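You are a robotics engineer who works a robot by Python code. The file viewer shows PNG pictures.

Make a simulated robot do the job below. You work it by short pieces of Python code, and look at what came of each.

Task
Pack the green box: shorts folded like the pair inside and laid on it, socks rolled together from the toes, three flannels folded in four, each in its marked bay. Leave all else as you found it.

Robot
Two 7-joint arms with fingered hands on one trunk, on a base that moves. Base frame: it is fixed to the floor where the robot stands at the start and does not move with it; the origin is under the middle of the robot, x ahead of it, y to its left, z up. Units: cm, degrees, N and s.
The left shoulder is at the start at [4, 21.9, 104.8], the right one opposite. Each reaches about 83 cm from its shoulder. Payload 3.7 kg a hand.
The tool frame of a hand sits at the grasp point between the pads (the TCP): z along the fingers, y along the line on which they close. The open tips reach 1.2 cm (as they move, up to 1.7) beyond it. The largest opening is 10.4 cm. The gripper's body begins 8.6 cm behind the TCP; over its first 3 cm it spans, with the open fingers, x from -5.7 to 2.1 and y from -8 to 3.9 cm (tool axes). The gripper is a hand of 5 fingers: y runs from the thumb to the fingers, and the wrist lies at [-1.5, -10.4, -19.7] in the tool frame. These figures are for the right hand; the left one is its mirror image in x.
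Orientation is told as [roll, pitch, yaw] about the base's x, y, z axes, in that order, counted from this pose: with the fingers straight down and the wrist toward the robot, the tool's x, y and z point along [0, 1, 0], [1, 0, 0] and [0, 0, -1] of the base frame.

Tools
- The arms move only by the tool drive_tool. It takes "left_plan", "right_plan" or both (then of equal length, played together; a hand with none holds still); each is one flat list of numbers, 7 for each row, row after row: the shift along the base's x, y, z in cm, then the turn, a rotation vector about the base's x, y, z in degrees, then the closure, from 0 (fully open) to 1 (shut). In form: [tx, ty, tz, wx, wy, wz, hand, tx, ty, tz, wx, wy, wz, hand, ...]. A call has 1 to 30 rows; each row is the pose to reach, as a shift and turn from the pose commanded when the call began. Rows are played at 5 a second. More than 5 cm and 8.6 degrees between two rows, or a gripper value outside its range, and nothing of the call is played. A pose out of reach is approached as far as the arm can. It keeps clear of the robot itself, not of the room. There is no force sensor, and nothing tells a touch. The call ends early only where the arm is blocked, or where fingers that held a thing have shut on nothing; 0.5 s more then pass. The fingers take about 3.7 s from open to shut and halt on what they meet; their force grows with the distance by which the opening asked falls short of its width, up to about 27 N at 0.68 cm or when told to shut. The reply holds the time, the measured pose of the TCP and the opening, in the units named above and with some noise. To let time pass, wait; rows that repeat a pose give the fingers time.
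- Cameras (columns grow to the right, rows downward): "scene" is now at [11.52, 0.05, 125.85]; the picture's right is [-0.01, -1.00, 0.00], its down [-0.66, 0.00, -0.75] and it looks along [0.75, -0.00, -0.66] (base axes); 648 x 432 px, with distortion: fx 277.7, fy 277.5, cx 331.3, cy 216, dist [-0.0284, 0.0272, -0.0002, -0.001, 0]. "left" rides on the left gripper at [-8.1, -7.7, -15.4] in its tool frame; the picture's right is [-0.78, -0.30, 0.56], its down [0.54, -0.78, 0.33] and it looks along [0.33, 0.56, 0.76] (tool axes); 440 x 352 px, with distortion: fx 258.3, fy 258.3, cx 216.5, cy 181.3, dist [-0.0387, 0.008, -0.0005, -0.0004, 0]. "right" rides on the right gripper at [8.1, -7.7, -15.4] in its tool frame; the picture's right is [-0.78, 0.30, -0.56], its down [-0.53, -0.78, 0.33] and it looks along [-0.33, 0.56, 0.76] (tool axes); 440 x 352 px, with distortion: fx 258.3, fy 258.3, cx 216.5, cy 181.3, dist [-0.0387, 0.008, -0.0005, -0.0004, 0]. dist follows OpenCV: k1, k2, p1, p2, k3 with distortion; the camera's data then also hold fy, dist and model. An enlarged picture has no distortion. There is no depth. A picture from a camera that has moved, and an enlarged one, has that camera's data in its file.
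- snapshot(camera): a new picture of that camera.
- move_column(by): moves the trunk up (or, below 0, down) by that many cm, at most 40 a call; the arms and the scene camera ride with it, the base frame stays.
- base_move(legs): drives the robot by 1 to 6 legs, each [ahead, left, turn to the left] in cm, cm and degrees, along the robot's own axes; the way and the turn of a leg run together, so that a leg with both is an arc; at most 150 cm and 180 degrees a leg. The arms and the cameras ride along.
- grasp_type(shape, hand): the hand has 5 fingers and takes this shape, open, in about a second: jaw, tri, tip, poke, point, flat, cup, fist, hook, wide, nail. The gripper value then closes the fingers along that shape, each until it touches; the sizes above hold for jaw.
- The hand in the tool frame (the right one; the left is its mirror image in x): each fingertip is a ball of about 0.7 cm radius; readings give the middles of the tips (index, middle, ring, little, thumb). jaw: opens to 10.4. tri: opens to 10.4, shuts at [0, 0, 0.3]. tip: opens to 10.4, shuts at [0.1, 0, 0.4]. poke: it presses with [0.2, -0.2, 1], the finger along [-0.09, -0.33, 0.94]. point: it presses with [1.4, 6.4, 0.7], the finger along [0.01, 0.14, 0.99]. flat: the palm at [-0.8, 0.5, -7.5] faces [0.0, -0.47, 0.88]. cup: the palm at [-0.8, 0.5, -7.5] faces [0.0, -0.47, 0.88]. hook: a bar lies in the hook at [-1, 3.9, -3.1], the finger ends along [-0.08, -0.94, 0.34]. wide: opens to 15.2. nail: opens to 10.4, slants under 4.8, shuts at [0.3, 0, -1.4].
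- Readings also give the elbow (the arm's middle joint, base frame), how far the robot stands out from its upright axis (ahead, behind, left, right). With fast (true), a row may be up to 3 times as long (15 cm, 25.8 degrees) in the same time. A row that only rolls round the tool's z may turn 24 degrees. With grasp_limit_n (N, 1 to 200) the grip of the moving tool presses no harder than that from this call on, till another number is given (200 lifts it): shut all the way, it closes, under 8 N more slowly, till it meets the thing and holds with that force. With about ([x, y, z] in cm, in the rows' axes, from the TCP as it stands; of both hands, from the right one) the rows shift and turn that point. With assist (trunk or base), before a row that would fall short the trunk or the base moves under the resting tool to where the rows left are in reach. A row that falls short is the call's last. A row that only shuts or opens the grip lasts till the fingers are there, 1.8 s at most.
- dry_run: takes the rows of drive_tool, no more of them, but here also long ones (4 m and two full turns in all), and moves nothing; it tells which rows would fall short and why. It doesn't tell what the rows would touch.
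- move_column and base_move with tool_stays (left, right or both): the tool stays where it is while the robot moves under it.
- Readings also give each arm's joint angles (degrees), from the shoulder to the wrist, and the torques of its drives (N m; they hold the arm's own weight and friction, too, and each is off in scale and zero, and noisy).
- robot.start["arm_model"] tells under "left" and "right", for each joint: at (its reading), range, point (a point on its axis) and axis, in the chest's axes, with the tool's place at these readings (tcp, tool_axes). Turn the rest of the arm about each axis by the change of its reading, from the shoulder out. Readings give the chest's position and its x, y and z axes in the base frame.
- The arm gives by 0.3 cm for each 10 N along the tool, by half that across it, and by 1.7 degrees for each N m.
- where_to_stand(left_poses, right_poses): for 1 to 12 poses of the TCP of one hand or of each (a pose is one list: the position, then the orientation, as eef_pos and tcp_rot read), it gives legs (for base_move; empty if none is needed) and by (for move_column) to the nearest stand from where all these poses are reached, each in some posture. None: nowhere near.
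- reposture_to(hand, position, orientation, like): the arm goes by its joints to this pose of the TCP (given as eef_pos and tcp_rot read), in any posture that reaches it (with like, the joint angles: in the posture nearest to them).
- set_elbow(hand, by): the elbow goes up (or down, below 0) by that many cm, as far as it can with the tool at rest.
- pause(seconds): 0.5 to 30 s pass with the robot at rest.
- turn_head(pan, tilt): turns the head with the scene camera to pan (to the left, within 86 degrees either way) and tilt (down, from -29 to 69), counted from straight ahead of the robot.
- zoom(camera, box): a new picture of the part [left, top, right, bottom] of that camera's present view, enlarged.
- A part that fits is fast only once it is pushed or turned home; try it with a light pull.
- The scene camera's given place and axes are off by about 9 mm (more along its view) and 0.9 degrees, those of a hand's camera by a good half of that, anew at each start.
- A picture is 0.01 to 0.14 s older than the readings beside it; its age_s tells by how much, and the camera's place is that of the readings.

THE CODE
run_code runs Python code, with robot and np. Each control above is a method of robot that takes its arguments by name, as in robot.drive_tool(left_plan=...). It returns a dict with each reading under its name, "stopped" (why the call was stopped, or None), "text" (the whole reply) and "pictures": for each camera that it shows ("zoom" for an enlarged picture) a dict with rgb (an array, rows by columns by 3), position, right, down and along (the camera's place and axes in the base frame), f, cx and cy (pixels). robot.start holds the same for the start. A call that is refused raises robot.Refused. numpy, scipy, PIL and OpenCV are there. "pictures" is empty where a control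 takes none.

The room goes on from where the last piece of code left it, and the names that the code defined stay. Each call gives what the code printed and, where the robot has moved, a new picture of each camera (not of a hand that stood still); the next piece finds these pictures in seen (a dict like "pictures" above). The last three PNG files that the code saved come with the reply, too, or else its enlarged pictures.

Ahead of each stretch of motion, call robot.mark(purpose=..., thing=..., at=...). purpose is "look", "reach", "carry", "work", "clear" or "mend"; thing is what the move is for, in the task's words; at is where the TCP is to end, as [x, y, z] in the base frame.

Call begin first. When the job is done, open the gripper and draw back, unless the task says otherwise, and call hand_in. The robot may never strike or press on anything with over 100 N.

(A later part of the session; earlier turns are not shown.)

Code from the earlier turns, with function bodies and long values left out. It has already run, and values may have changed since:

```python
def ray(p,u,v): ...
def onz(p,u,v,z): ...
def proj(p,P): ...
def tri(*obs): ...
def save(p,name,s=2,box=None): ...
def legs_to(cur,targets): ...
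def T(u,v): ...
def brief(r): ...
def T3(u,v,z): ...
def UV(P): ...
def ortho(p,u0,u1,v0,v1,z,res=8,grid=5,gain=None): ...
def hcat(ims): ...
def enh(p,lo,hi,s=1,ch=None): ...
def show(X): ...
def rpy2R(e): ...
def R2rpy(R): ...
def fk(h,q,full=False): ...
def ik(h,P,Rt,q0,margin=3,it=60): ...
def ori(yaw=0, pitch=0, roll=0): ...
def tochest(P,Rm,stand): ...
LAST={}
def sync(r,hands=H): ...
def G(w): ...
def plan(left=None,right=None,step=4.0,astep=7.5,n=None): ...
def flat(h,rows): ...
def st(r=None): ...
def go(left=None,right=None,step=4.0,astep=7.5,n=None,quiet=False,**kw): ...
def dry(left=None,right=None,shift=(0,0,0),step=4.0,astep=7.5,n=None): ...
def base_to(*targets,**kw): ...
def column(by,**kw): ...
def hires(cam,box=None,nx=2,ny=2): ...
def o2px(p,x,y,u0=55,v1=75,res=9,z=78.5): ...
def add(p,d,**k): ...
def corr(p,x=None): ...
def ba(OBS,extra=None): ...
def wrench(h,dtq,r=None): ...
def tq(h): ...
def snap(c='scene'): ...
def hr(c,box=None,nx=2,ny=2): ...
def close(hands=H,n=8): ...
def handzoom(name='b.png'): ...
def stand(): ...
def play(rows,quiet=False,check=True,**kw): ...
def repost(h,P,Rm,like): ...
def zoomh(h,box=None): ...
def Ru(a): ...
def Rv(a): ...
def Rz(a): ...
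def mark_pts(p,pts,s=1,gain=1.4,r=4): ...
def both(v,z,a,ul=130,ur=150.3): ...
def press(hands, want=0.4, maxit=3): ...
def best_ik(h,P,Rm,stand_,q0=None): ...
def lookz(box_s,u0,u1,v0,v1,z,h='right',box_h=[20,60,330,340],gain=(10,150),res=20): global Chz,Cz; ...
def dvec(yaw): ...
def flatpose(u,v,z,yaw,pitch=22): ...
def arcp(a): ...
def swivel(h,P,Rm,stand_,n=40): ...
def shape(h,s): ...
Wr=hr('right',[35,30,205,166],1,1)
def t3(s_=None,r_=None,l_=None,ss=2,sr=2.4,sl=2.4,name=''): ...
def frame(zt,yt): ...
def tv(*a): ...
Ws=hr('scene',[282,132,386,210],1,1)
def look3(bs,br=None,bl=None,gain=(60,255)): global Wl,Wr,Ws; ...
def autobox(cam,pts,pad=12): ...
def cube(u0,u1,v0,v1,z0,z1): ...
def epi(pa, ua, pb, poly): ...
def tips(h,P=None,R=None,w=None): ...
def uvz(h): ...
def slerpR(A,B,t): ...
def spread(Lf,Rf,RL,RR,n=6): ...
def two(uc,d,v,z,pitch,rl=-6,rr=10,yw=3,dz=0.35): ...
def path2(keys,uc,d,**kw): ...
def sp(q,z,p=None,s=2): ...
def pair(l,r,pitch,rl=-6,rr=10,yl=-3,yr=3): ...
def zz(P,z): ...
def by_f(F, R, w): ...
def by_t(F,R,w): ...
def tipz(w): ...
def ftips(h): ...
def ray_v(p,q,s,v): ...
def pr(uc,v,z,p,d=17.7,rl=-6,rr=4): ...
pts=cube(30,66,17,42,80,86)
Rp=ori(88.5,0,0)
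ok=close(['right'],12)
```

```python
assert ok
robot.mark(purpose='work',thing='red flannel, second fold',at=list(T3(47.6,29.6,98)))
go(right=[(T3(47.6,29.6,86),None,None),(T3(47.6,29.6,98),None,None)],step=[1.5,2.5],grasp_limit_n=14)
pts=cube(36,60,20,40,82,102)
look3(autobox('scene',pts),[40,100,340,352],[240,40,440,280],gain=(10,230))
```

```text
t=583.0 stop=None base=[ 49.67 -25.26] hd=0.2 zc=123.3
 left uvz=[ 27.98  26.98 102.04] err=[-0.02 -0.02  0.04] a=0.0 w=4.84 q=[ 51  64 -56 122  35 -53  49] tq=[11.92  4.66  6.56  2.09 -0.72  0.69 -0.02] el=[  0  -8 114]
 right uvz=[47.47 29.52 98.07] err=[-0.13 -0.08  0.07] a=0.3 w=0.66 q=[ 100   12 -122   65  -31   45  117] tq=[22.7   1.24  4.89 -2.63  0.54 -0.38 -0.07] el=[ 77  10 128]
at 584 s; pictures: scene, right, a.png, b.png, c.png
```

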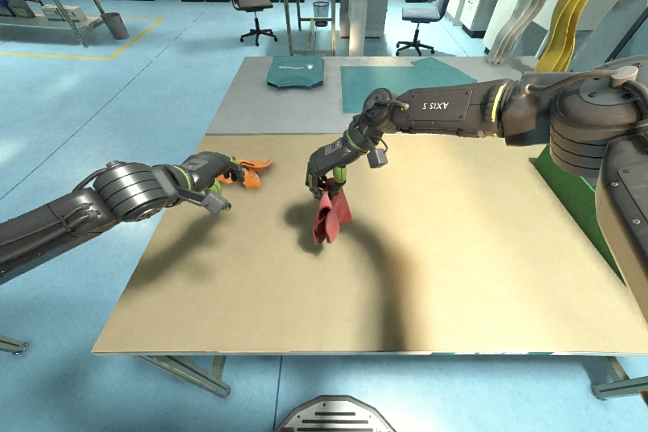

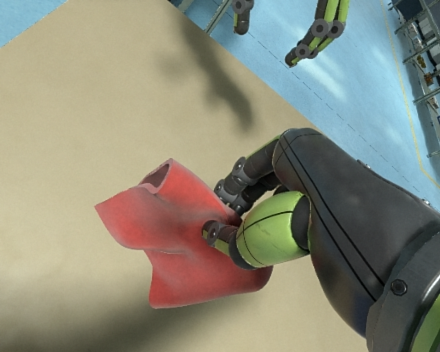

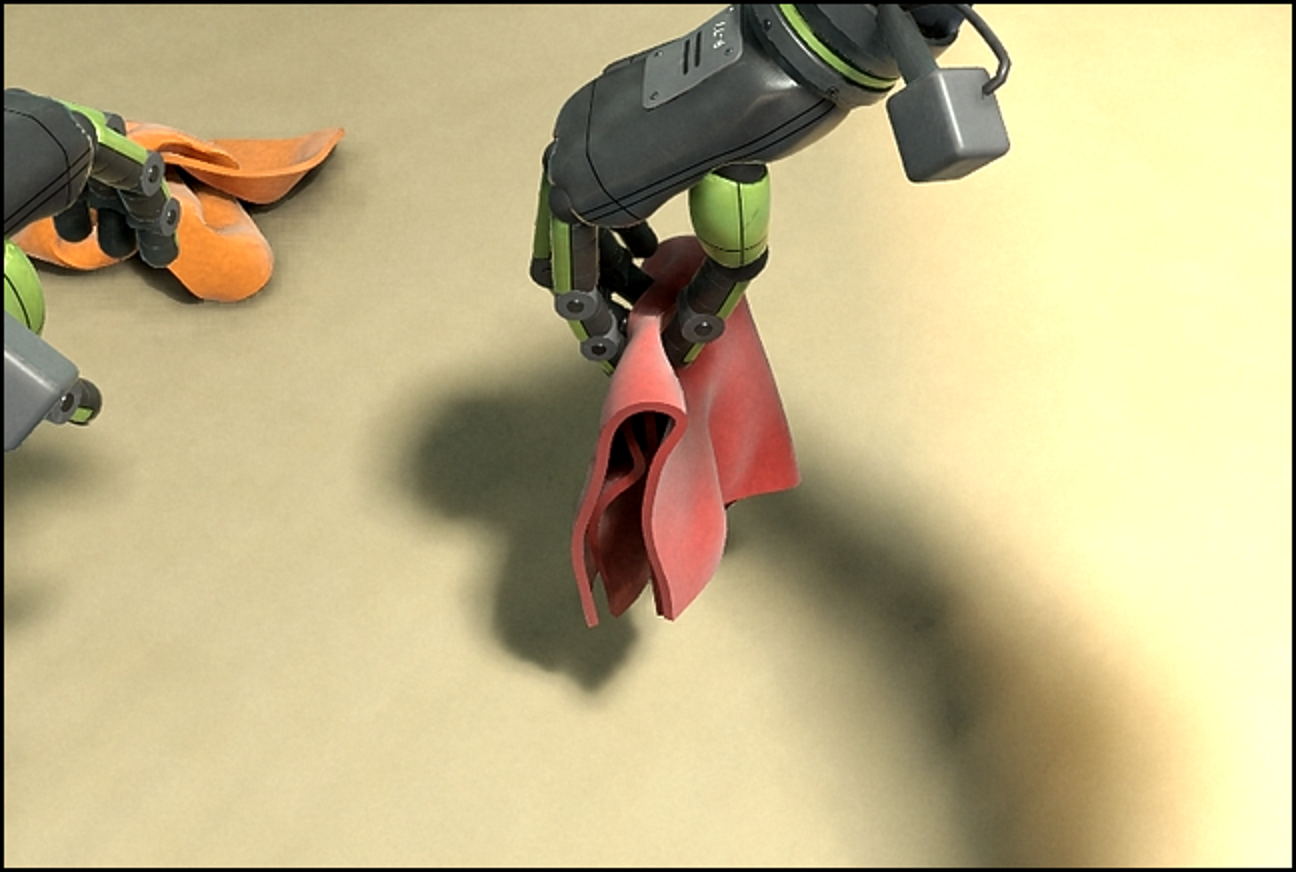

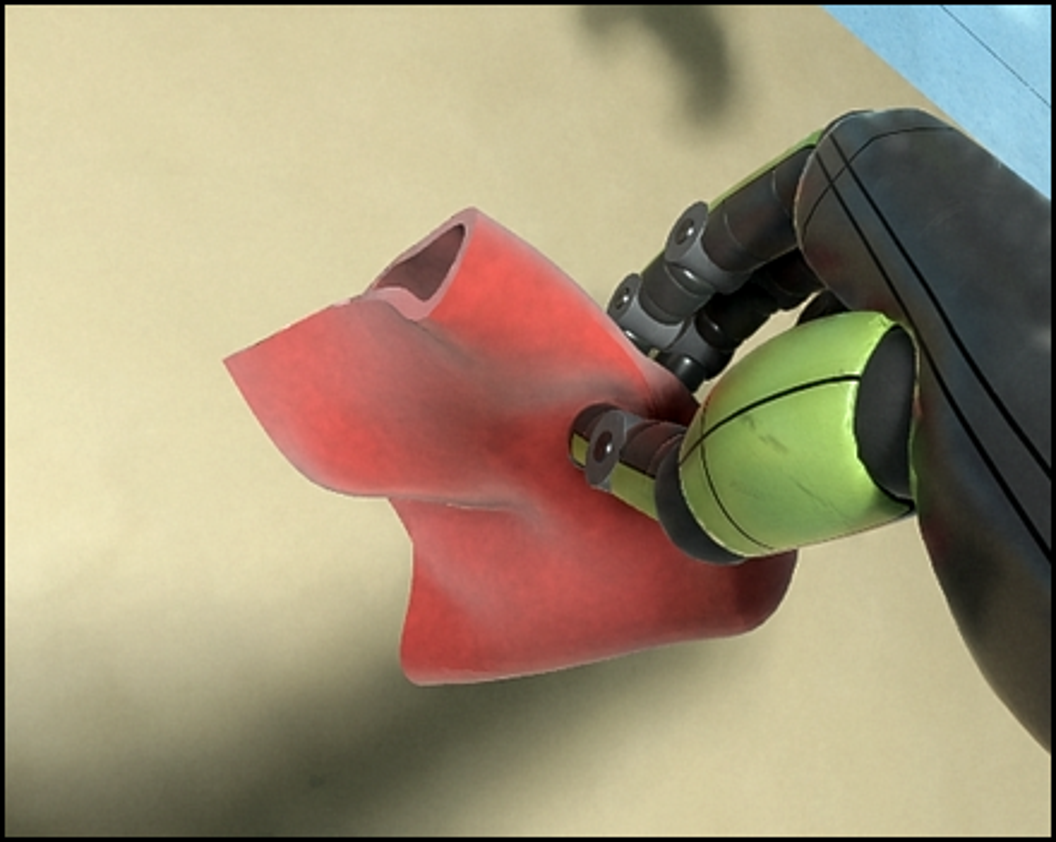

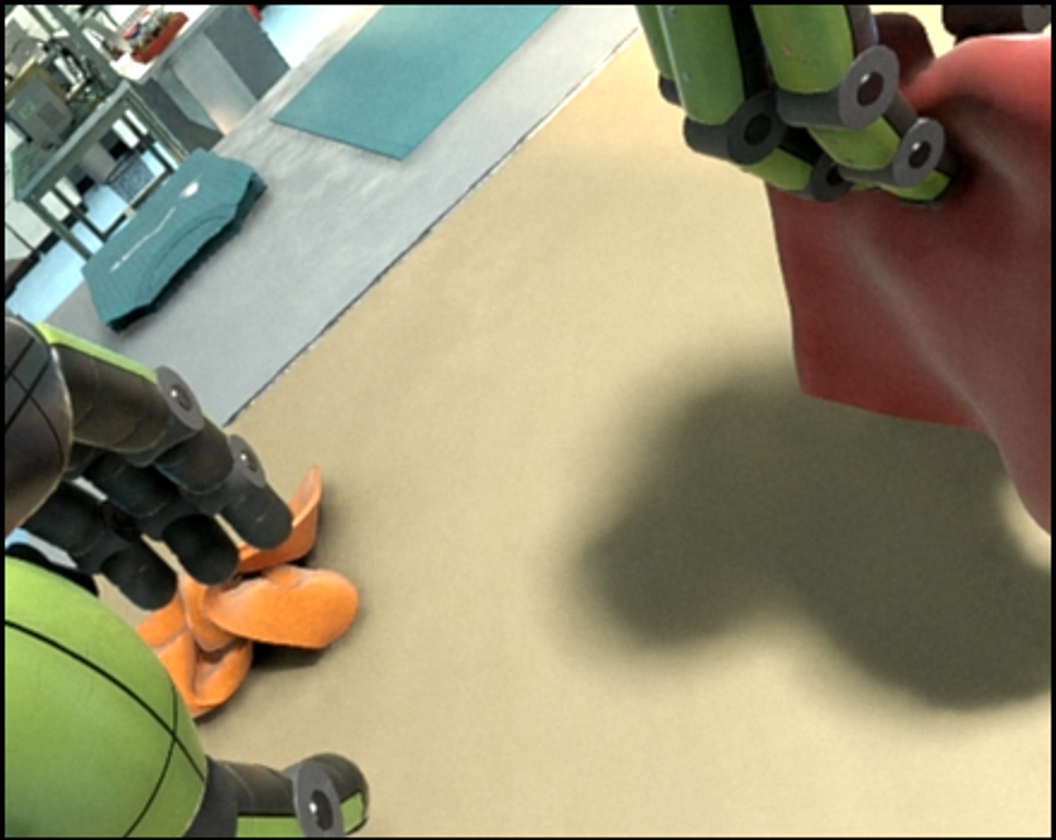

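```python
print([ (j['range']) for j in robot.start['arm_model']['right']['joints']] if 'joints' in robot.start['arm_model']['right'] else robot.start['arm_model']['right'].keys())
for K in ([(T3(69,29,104),ori(0,8,0),None)],[(T3(62,29,99),ori(45,15,0),None),(T3(69,29,104),ori(0,8,0),None)]):
    dry(right=K,step=3,astep=7)
    dry(right=K+[(T3(71,37,95),ori(0,2,0),None),(T3(71,48.3,85.5),ori(0,7,0),None)],step=3,astep=7)
```

```text
dict_keys(['at', 'range', 'point', 'axis', 'slides', 'tcp', 'tool_axes'])
13 rows: right hand would fall short: row 11, 12, 13 (row 11: joint 5, 7 at its end (1 is at the shoulder); short by 1.7 cm and 8.0 degrees; another posture of the arm reaches the last pose; with assist the robot looks for a place from which the rows are in reach)
right fingertips at the last pose, as now bent (base frame): [[121.0, 15.4, 103.8], [122.6, 15.0, 103.8], [124.1, 14.1, 104.2], [125.7, 13.9, 105.4], [121.1, 13.2, 103.8]]
23 rows: right hand would fall short: row 11, 12, 13, 14, 15, 16, 17, 18, 19, 20, 21, 22, 23 (row 11: joint 5, 7 at its end (1 is at the shoulder); short by 1.7 cm and 8.0 degrees; another posture of the arm reaches the last pose; with assist the robot looks for a place from which the rows are in reach)
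right fingertips at the last pose, as now bent (base frame): [[125.5, 34.2, 85.3], [127.2, 33.8, 85.2], [128.7, 33.0, 85.7], [130.3, 32.8, 86.9], [125.6, 32.1, 85.3]]
14 rows: every row is in reach
right fingertips at the last pose, as now bent (base frame): [[121.0, 15.4, 103.8], [122.6, 15.0, 103.8], [124.1, 14.1, 104.2], [125.7, 13.9, 105.4], [121.1, 13.2, 103.8]]
24 rows: every row is in reach
right fingertips at the last pose, as now bent (base frame): [[125.5, 34.2, 85.3], [127.2, 33.8, 85.2], [128.7, 33.0, 85.7], [130.3, 32.8, 86.9], [125.6, 32.1, 85.3]]
at 584 s; pictures: scene
```

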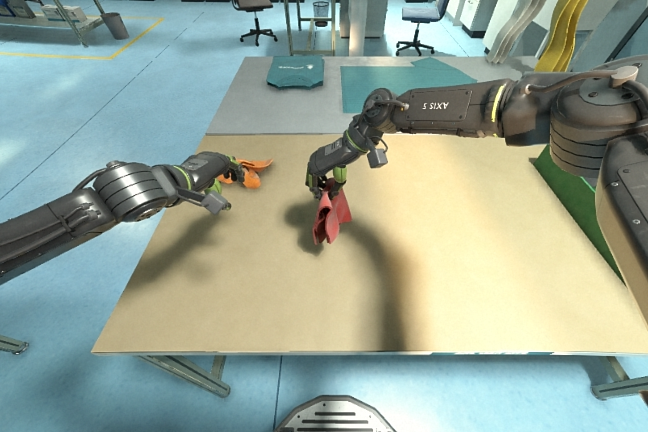

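```python
robot.mark(purpose='carry',thing='red flannel to the flannels bay',at=list(T3(150,57.5,86)))
go(right=[(T3(62,29,99),ori(45,15,0),None),(T3(69,29,104),ori(0,8,0),None)],step=3,astep=7)
assert LAST['right_joint angles'][5]<0 and LAST['right_gripper_width']>0.1
base_to((121,-23,0),(130.5,-17,0));st()
pts=cube(136,165,28,66,80,106)
look3(autobox('scene',pts),[0,0,440,352],None,gain=(10,230))
```

```text
t=588.0 stop=None base=[ 49.67 -25.26] hd=0.2 zc=123.4
 left uvz=[ 28.03  26.99 102.05] err=[ 0.03 -0.01  0.05] a=0.1 w=4.84 q=[ 51  64 -56 122  35 -53  49] tq=[12.17  4.39  6.63  2.01 -0.7   0.72 -0.04] el=[  0  -8 114]
 right uvz=[ 68.95  28.97 104.1 ] err=[-0.05 -0.03  0.1 ] a=0.4 w=0.47 q=[ 124   40 -137  114   52  -48   93] tq=[16.28 -1.88  4.2  -2.52 -0.92 -0.05  0.07] el=[ 91   1 137]
t=593.6 stop=None base=[130.56 -18.05] hd=-0.9 zc=123.4
 left uvz=[109.29  34.54 102.04] err=[0. 0. 0.] a=0.0 w=4.84 q=[ 51  64 -56 122  35 -53  49] tq=[11.41  4.66  6.68  2.4  -0.8   0.63  0.02] el=[ 81   0 114]
 right uvz=[150.2   35.92 104.02] err=[0. 0. 0.] a=0.0 w=0.47 q=[ 124   40 -137  114   52  -48   93] tq=[17.27 -1.57  4.88 -2.41 -0.97 -0.17  0.02] el=[172   7 136]
at 595 s; pictures: scene, right, left, a.png, b.png
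```

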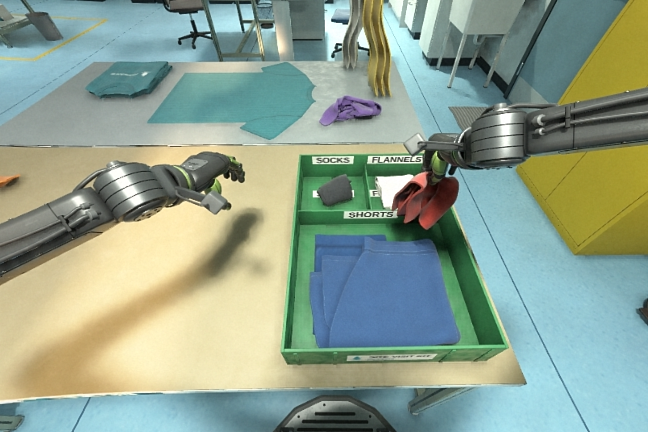

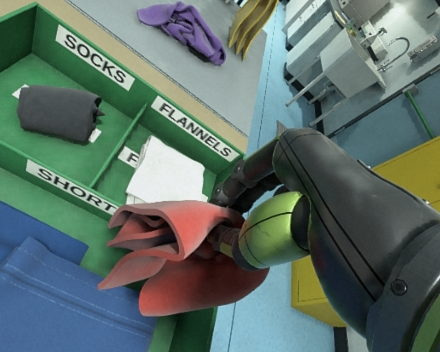

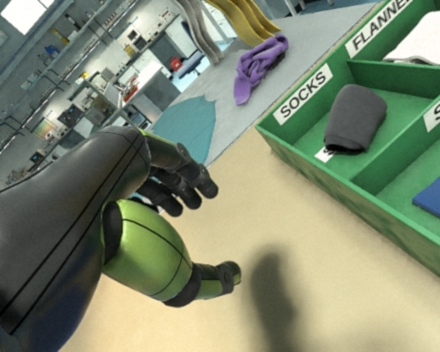

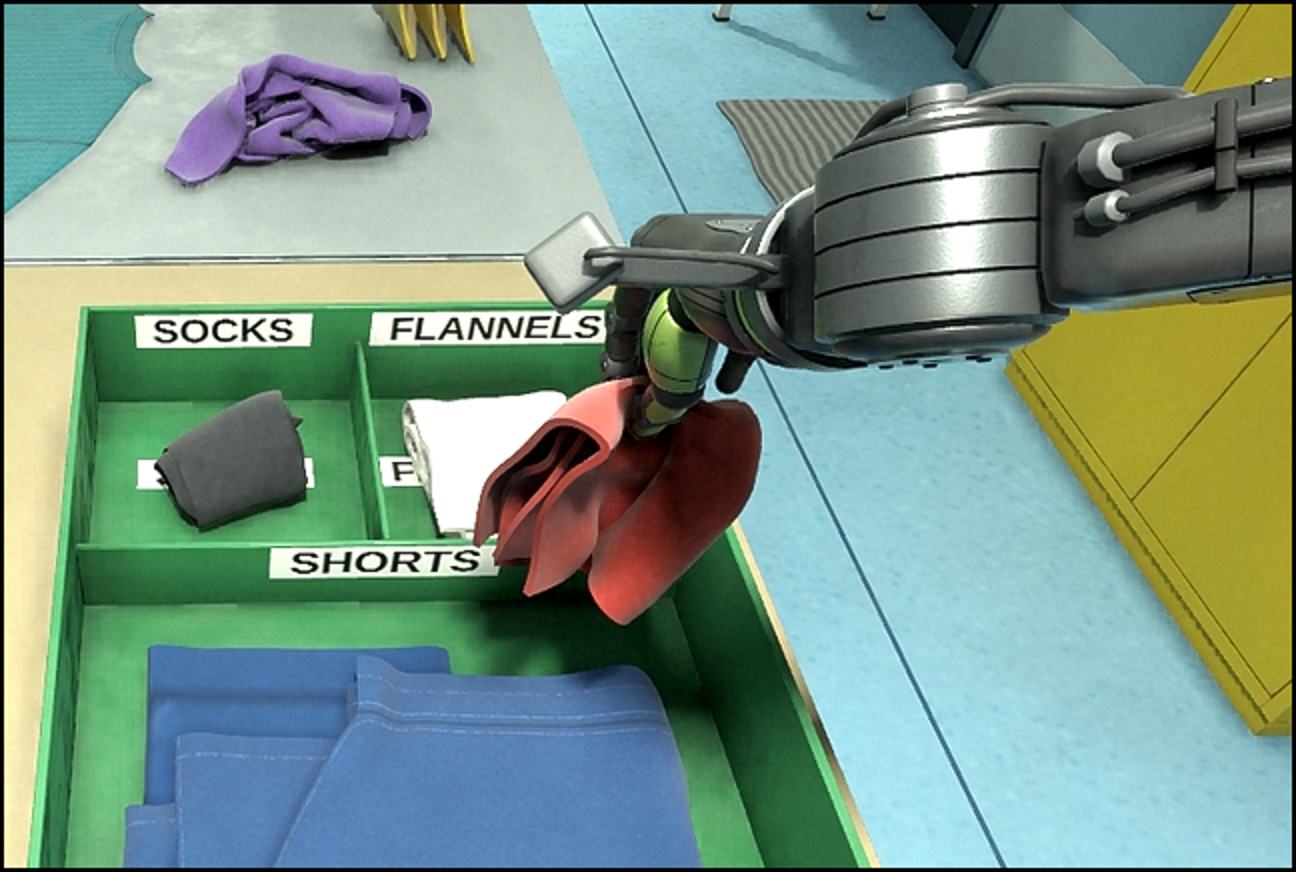

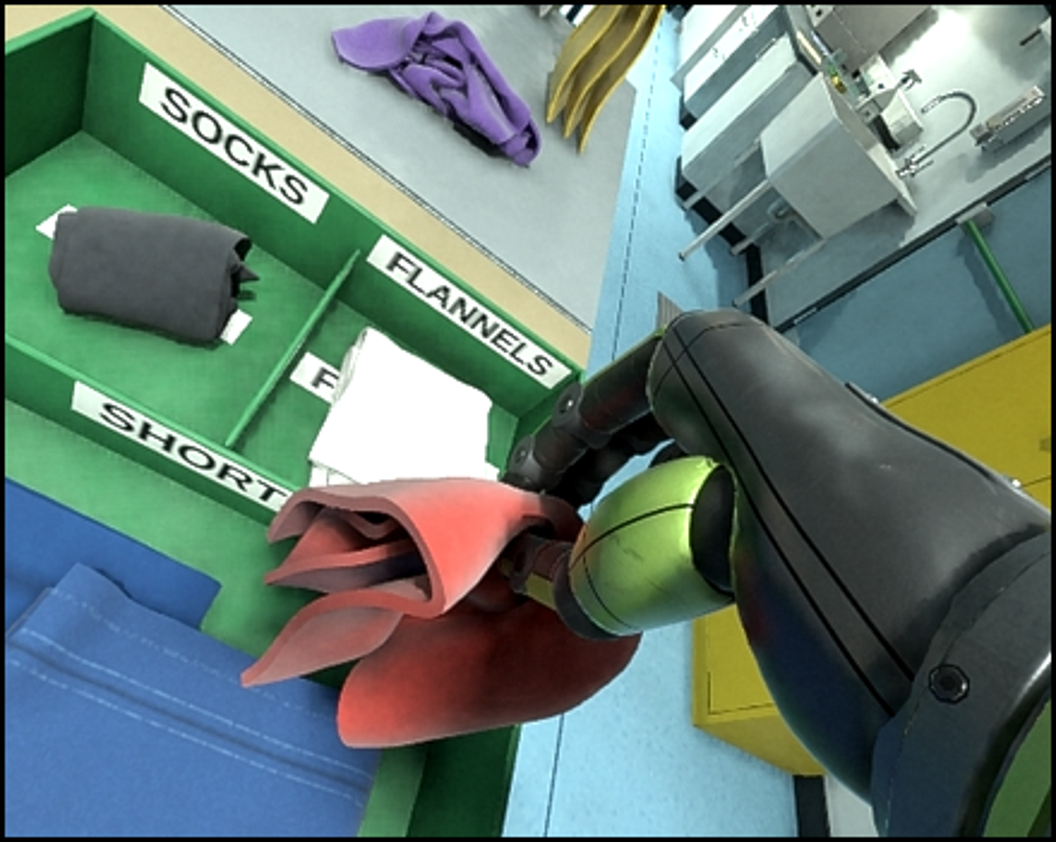

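```python
print(sp((385,540),86.6),sp((359,343),86.6),sp((229,444),86.6,Wr,2.4),sp((358,252),86.6,Wr,2.4))
KB=[(T3(150.6,41,97.5),ori(0,4,-4),None),(T3(150.6,46,95.0),ori(0,2,-6),None),(T3(150.5,51,92),ori(0,2,-6),None),(T3(150.4,55,88.8),ori(0,5,-4),None),(T3(150.3,57.6,85.8),ori(0,8,0),None)]
dry(right=KB);dry(right=KB,shift=(0,0,-5))
```

```text
[141.    43.21] [141.05  63.14] [141.11  43.52] [140.74  62.96]
10 rows: right hand would fall short: row 10 (row 10: the arm is stretched; short by 0.8 cm and 1.0 degrees; the last pose is in reach with the trunk moved by -5.0 cm; with assist the robot looks for a place from which the rows are in reach)
right fingertips at the last pose, as now bent (base frame): [[205.2, 32.4, 85.7], [206.9, 32.4, 85.6], [208.5, 31.5, 85.9], [210.0, 31.2, 87.2], [205.9, 30.5, 85.6]]
10 rows: every row is in reach
right fingertips at the last pose, as now bent (base frame): [[205.2, 32.4, 90.7], [206.9, 32.4, 90.6], [208.5, 31.5, 90.9], [210.0, 31.2, 92.2], [205.9, 30.5, 90.6]]
at 595 s; pictures: scene
```

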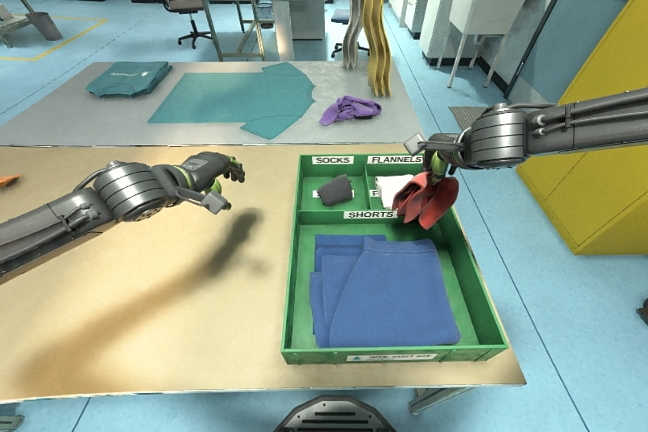

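```python
robot.mark(purpose='carry',thing='red flannel into the flannels bay',at=list(T3(150.3,57.6,85.8)))
column(-6)
KB[0]=(T3(150.6,41,97),ori(0,4,-5),None)
go(right=KB[:4],step=2.2)
pts=cube(138,164,40,66,80,92)
look3(autobox('scene',pts),[40,120,340,352],None,gain=(10,230))
```

```text
t=599.1 stop=None base=[130.53 -18.06] hd=-0.9 zc=117.4
 left uvz=[109.07  34.53  96.08] err=[-0.03  0.05 -0.1 ] a=0.1 w=4.84 q=[ 51  64 -56 122  35 -53  49] tq=[11.59  4.41  6.65  2.16 -0.66  0.72 -0.02] el=[ 81   0 109]
 right uvz=[150.36  54.97  88.66] err=[-0.04 -0.03 -0.14] a=0.2 w=0.43 q=[  91   17 -119   46   78  -37   44] tq=[25.02  0.81  3.36 -2.98 -0.57  0.56  0.06] el=[160  17 117]
at 599 s; pictures: scene, right, left, a.png, b.png
```

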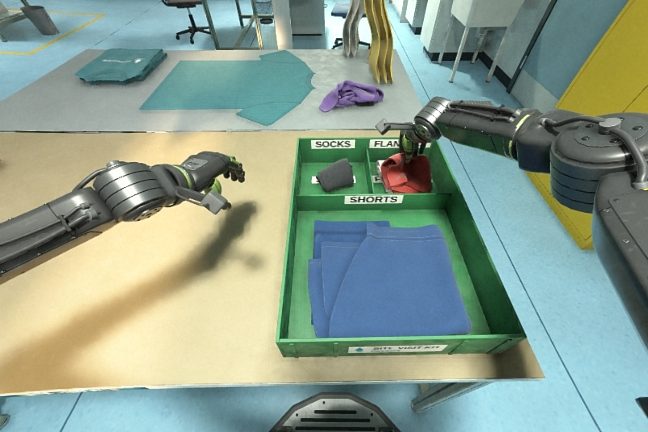

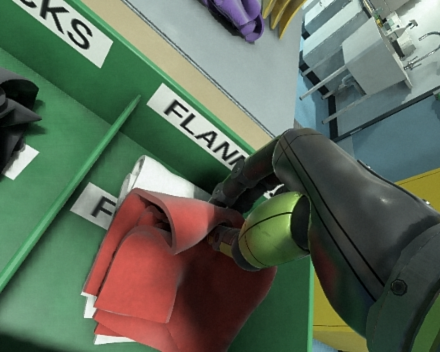

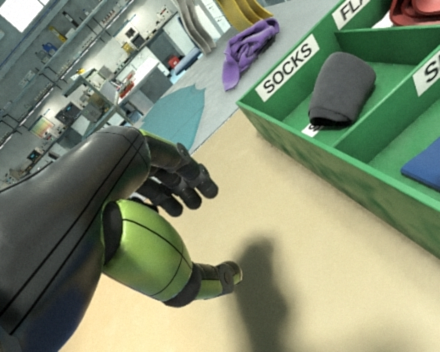

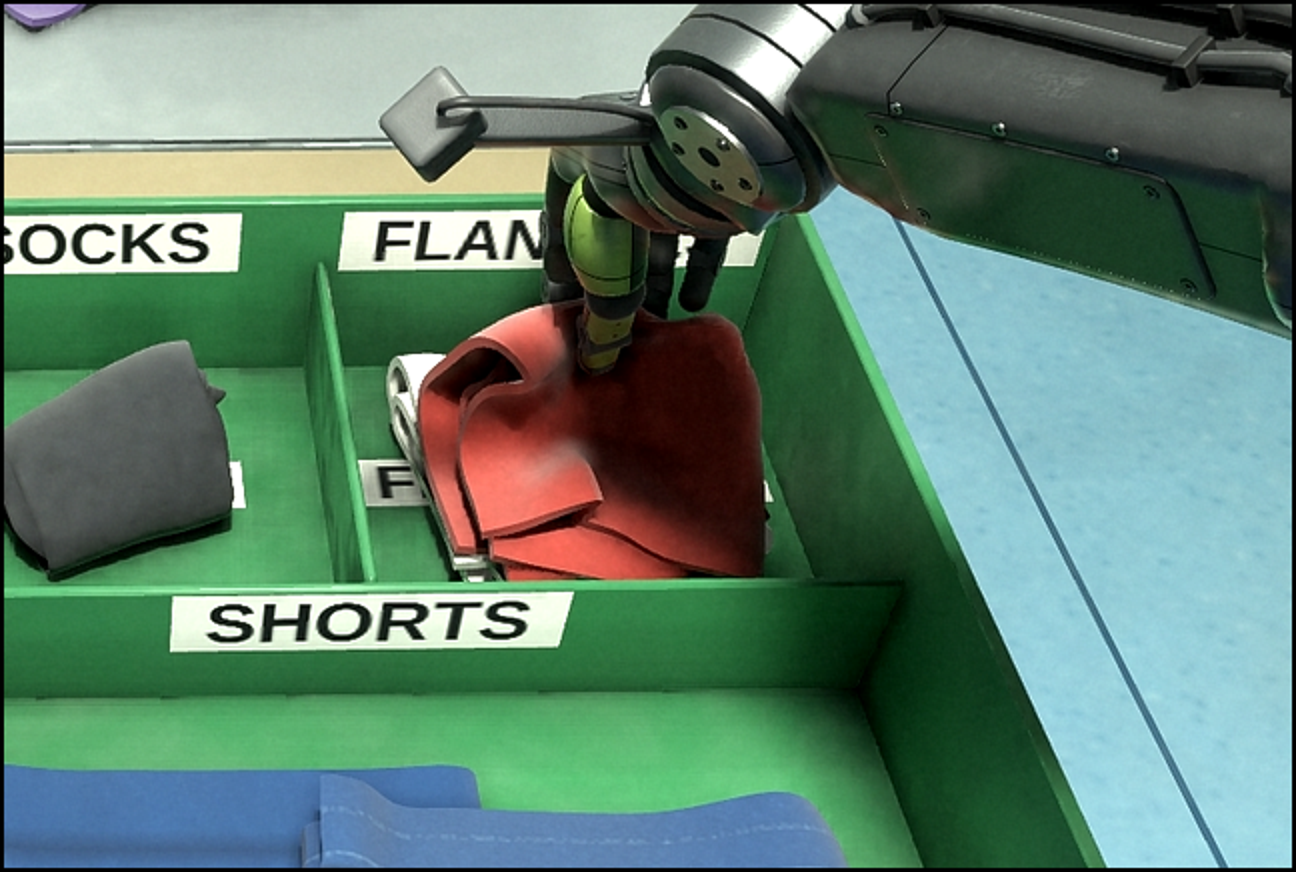

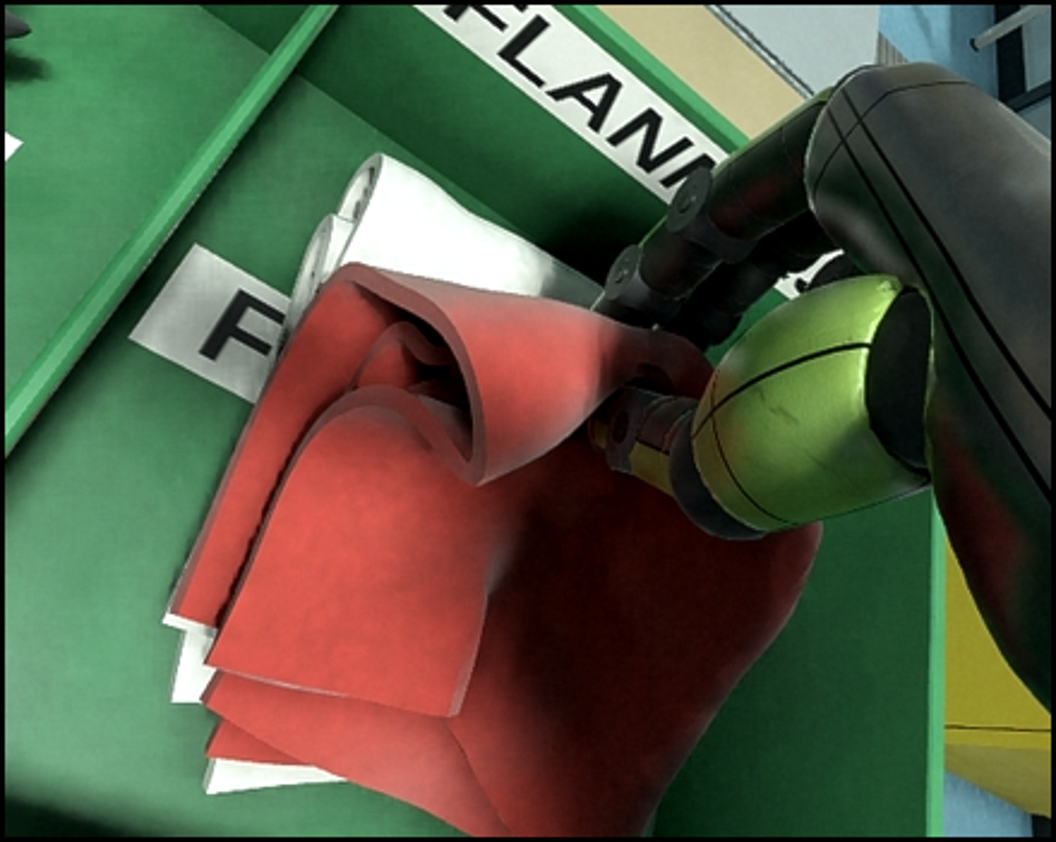

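```python
go(right=[(T3(150.2,57.0,87.6),ori(-4,5,-2),None),(T3(150.1,58.0,86.2),ori(-8,6,2),None)],step=1.2,astep=5,quiet=True)
robot.mark(purpose='clear',thing='red flannel in the flannels bay',at=list(T3(153,50,96)))
go(right=[(T3(150.1,57.5,86.4),None,G(3.2)),(T3(150.4,56.8,90.5),ori(-5,7,3),G(3.8)),(T3(153,50,97),ori(0,8,4),G(4.5))],step=[1,2,3],n=[5,0,0],grasp_limit_n=200)
look3(autobox('scene',pts),[40,120,340,352],None,gain=(10,230))
hcat([ortho(Wr,140,163,42,65,84,res=26,gain=(10,200)),ortho(Ws,140,163,42,65,84,res=26,gain=(10,230))]).save('c.png')
```

```text
t=604.6 stop=None base=[130.53 -18.06] hd=-0.9 zc=117.5
 left uvz=[109.09  34.55  96.07] err=[ 0.    0.06 -0.11] a=0.1 w=4.84 q=[ 51  64 -57 122  35 -53  49] tq=[12.02  4.05  6.75  1.96 -0.65  0.69 -0.05] el=[ 81   0 109]
 right uvz=[152.95  50.02  96.92] err=[-0.05  0.02 -0.08] a=0.3 w=4.37 q=[ 103   36 -117   74   72  -38   54] tq=[21.11 -0.65  5.44 -2.94 -0.52  0.53 -0.01] el=[170  12 123]
at 605 s; pictures: scene, right, a.png, b.png, c.png
```

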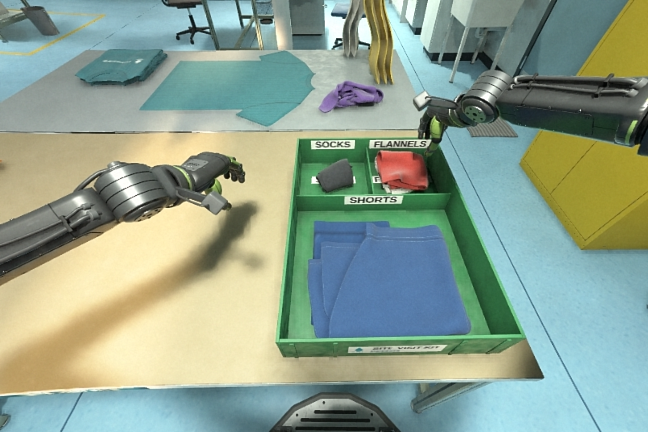

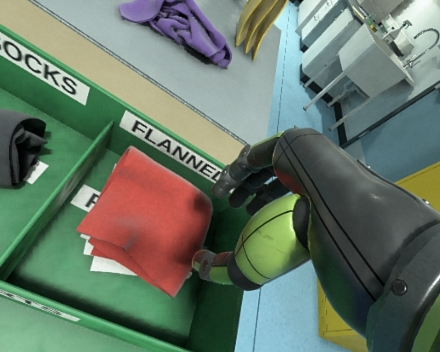

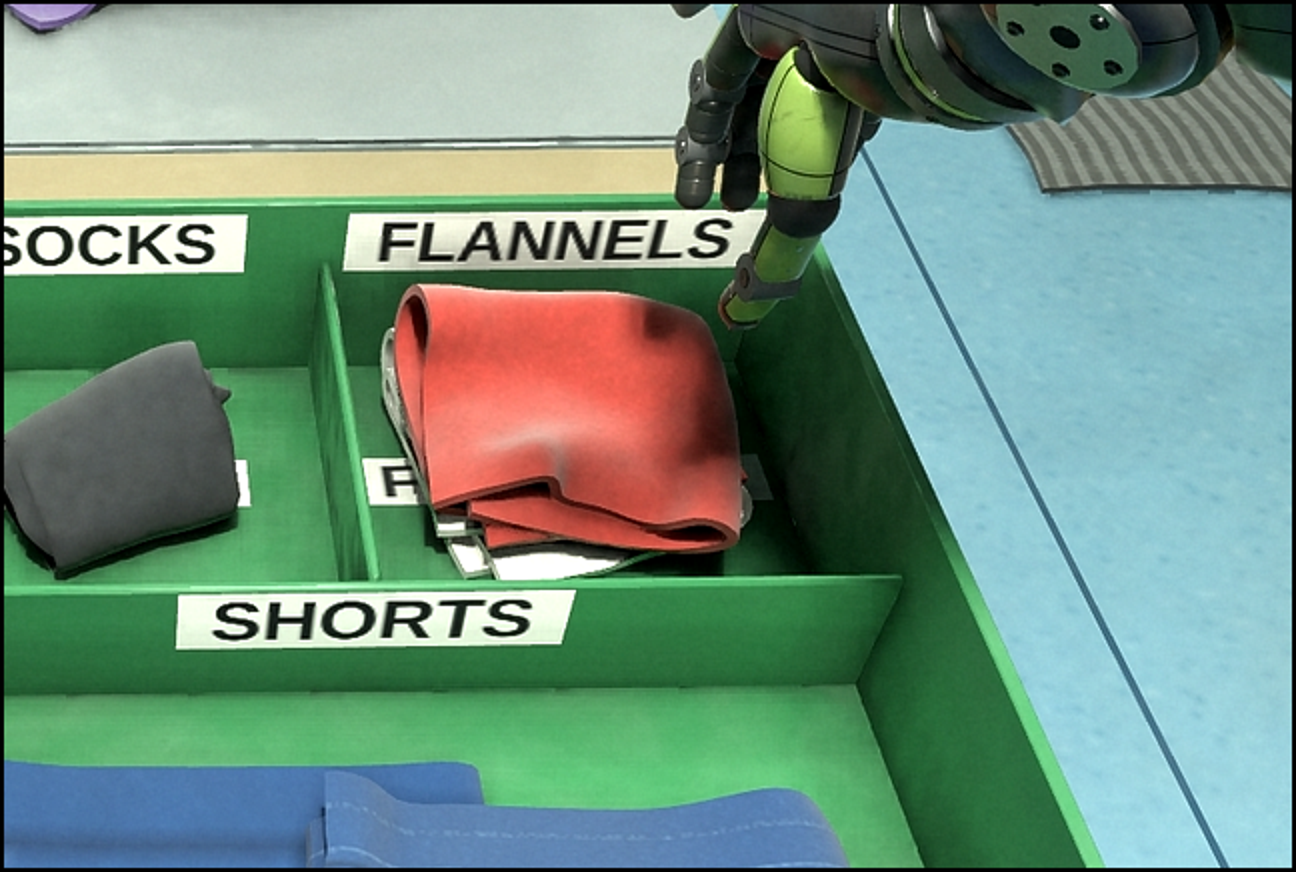

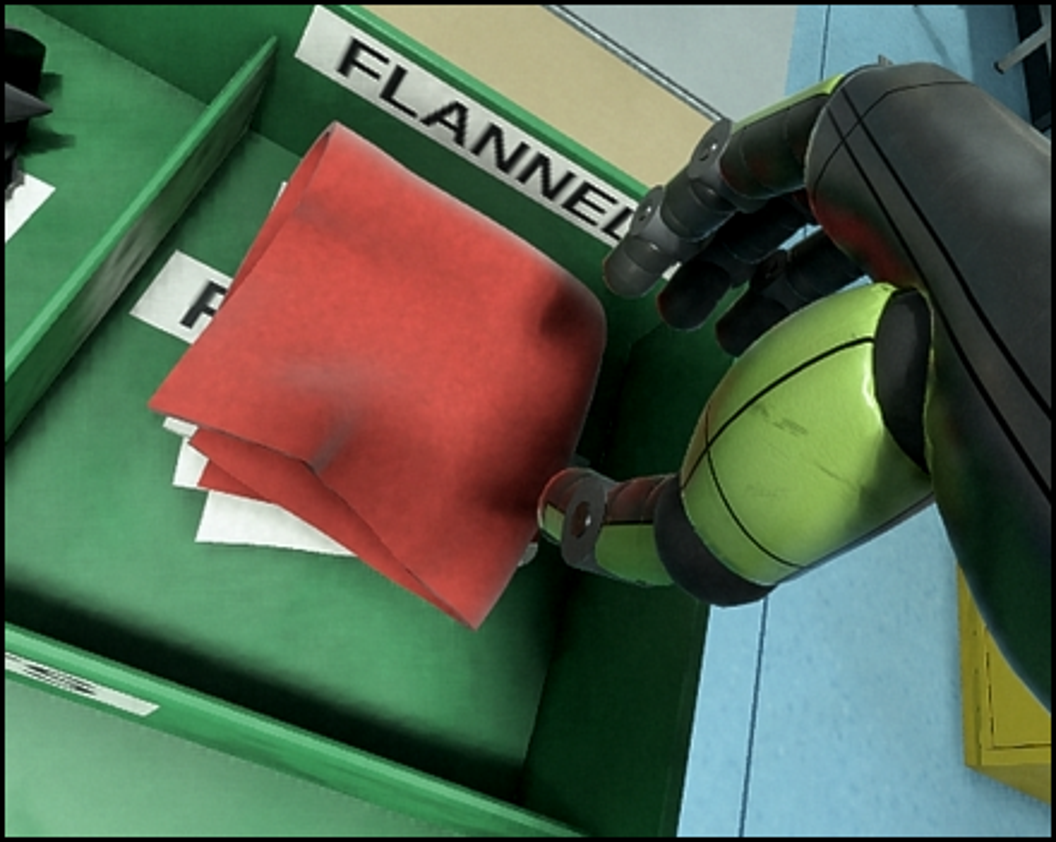

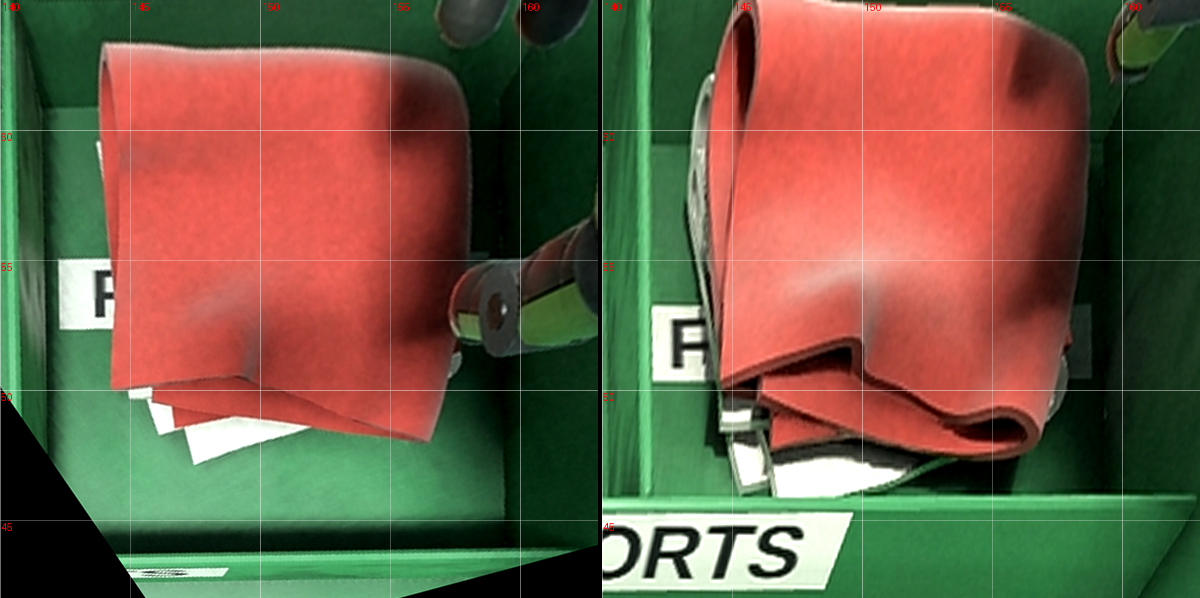

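```python
t3((418,286),(335,123),name='red far left');t3((433,505),(149,405),name='red T');t3((553,480),(312,465),name='kink');t3((738,535),(478,625),name='fold corner');t3((391,329),(283,185),name='white fold');t3((438,528),(163,424),name='white T')
t3((487,546),(197,487),name='red 3');t3((469,512),(188,441),name='red 2')
```

```text
red far left [144.46  59.53  88.31] [0.13, 0.13]
red T [144.43  49.89  84.38] [0.08, 0.08]
kink [149.25  49.94  85.63] [0.0, 0.0]
fold corner [156.65  48.14  84.14] [0.14, 0.14]
white fold [143.68  57.59  87.08] [0.46, 0.46]
white T [144.94  50.15  82.79] [0.02, 0.02]
red 3 [146.78  48.8   83.02] [0.01, 0.01]
red 2 [145.89  49.45  84.37] [0.05, 0.05]
at 605 s; pictures: none, as the robot has not moved
```

```python
robot.mark(purpose='mend',thing='flannel stack, pat it flat and off the wall',at=list(T3(149.5,51.8,85.6)))
Rk=ori(0,0,0)
go(right=[(T3(149.5,54.6,91),Rk,G(6)),(T3(149.5,54.4,85.7),None,None),(T3(149.6,51.9,85.6),None,None)],step=[3,1.4,0.7])
robot.mark(purpose='clear',thing='flannel stack',at=list(T3(153,47,98)))
go(right=[(T3(149.7,51.9,89.5),None,None),(T3(153,47,98),ori(0,8,4),G(5))],step=[2,3.5])
look3(autobox('scene',pts),[40,120,340,352],None,gain=(10,230))
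```

```text
t=607.3 stop=None base=[130.53 -18.06] hd=-0.9 zc=117.5
 left uvz=[109.08  34.5   96.07] err=[-0.01  0.01 -0.11] a=0.1 w=4.84 q=[ 51  64 -57 122  35 -53  49] tq=[12.57  3.64  6.52  1.65 -0.7   0.68 -0.06] el=[ 81   0 108]
 right uvz=[149.56  51.95  85.62] err=[-0.04  0.05  0.02] a=0.3 w=6.08 q=[  90   20 -120   52   82  -36   45] tq=[21.68  0.    3.51 -2.9  -0.2   0.08 -0.06] el=[162  16 116]
t=608.9 stop=None base=[130.53 -18.06] hd=-0.9 zc=117.5
 left uvz=[109.1   34.56  96.04] err=[ 0.01  0.07 -0.14] a=0.1 w=4.84 q=[ 51  64 -57 122  35 -53  49] tq=[12.59  4.08  6.81  2.28 -0.71  0.69 -0.06] el=[ 81   0 108]
 right uvz=[152.95  46.96  97.94] err=[-0.05 -0.04 -0.06] a=0.1 w=5.03 q=[ 107   40 -120   84   68  -39   62] tq=[19.54 -0.73  5.28 -2.82 -0.48  0.32 -0.07] el=[172  10 124]
at 609 s; pictures: scene, right, a.png, b.png
```

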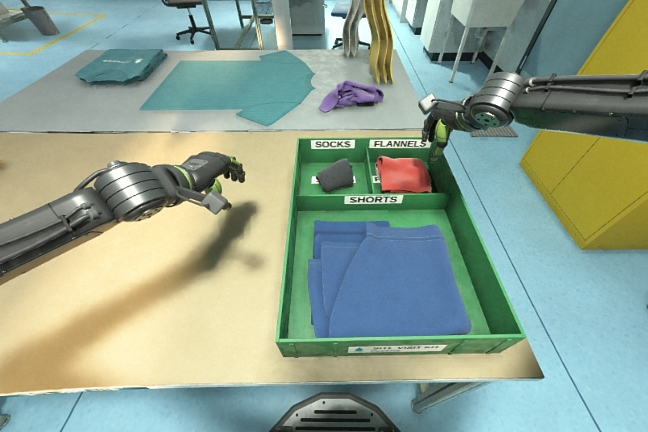

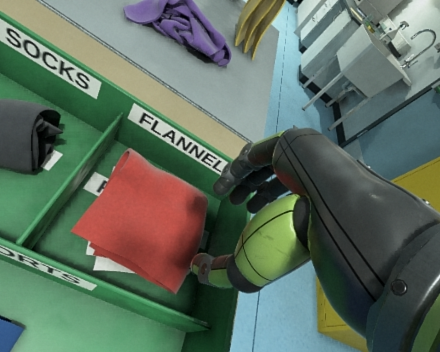

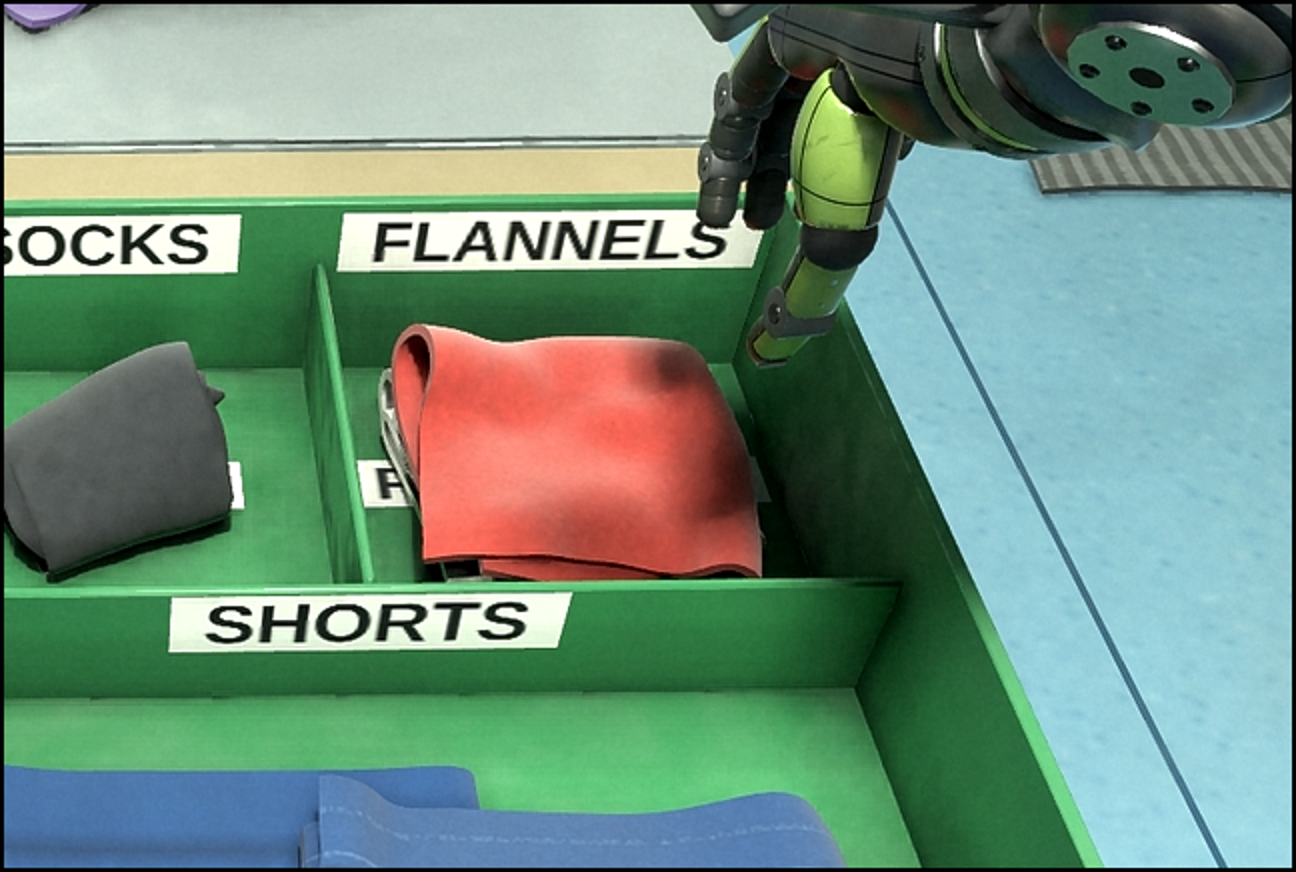

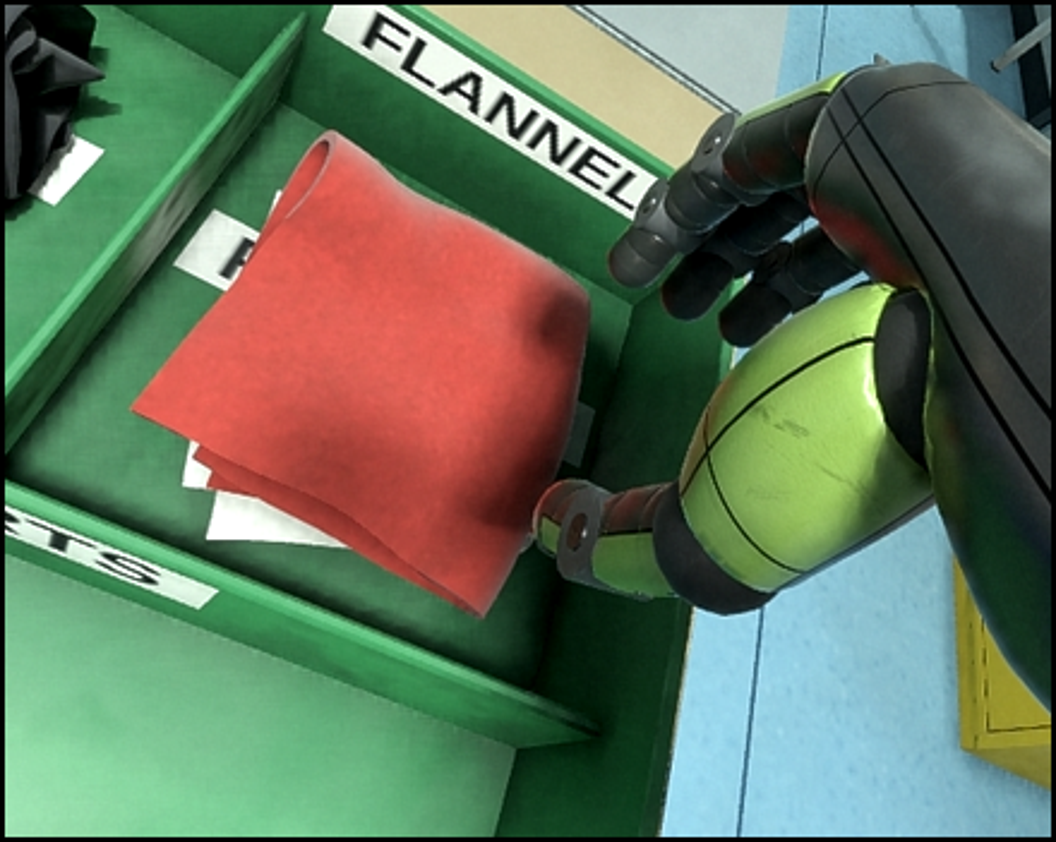

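```python
t3((416,326),(330,132),name='red far left');t3((424,560),(132,408),name='red T')
robot.mark(purpose='reach',thing='orange flannel',at=list(T3(26,58,90)))
column(6)
base_to((120,-23,0),(40,-24,0),(33,-17.5,0));st()
pts=cube(0,34,44,68,80,87)
look3(autobox('scene',pts,6),autobox('right',pts,6),autobox('left',pts,6),gain=(10,230))
```

```text
red far left [144.36  57.27  87.93] [0.1, 0.1]
red T [143.95  47.09  84.1 ] [0.05, 0.05]
t=617.2 stop=None base=[ 31.05 -17.67] hd=0.6 zc=123.2
 left uvz=[  8.36  34.05 101.95] err=[0. 0. 0.] a=0.0 w=4.84 q=[ 51  64 -57 122  35 -53  49] tq=[11.57  4.37  6.83  2.27 -0.78  0.62  0.  ] el=[-19  -2 114]
 right uvz=[ 51.85  47.65 103.86] err=[0. 0. 0.] a=0.0 w=5.03 q=[ 108   39 -122   84   68  -39   62] tq=[20.55 -0.78  4.85 -2.89 -0.69  0.32  0.03] el=[ 71  11 130]
at 617 s; pictures: scene, right, left, a.png, b.png, c.png
```

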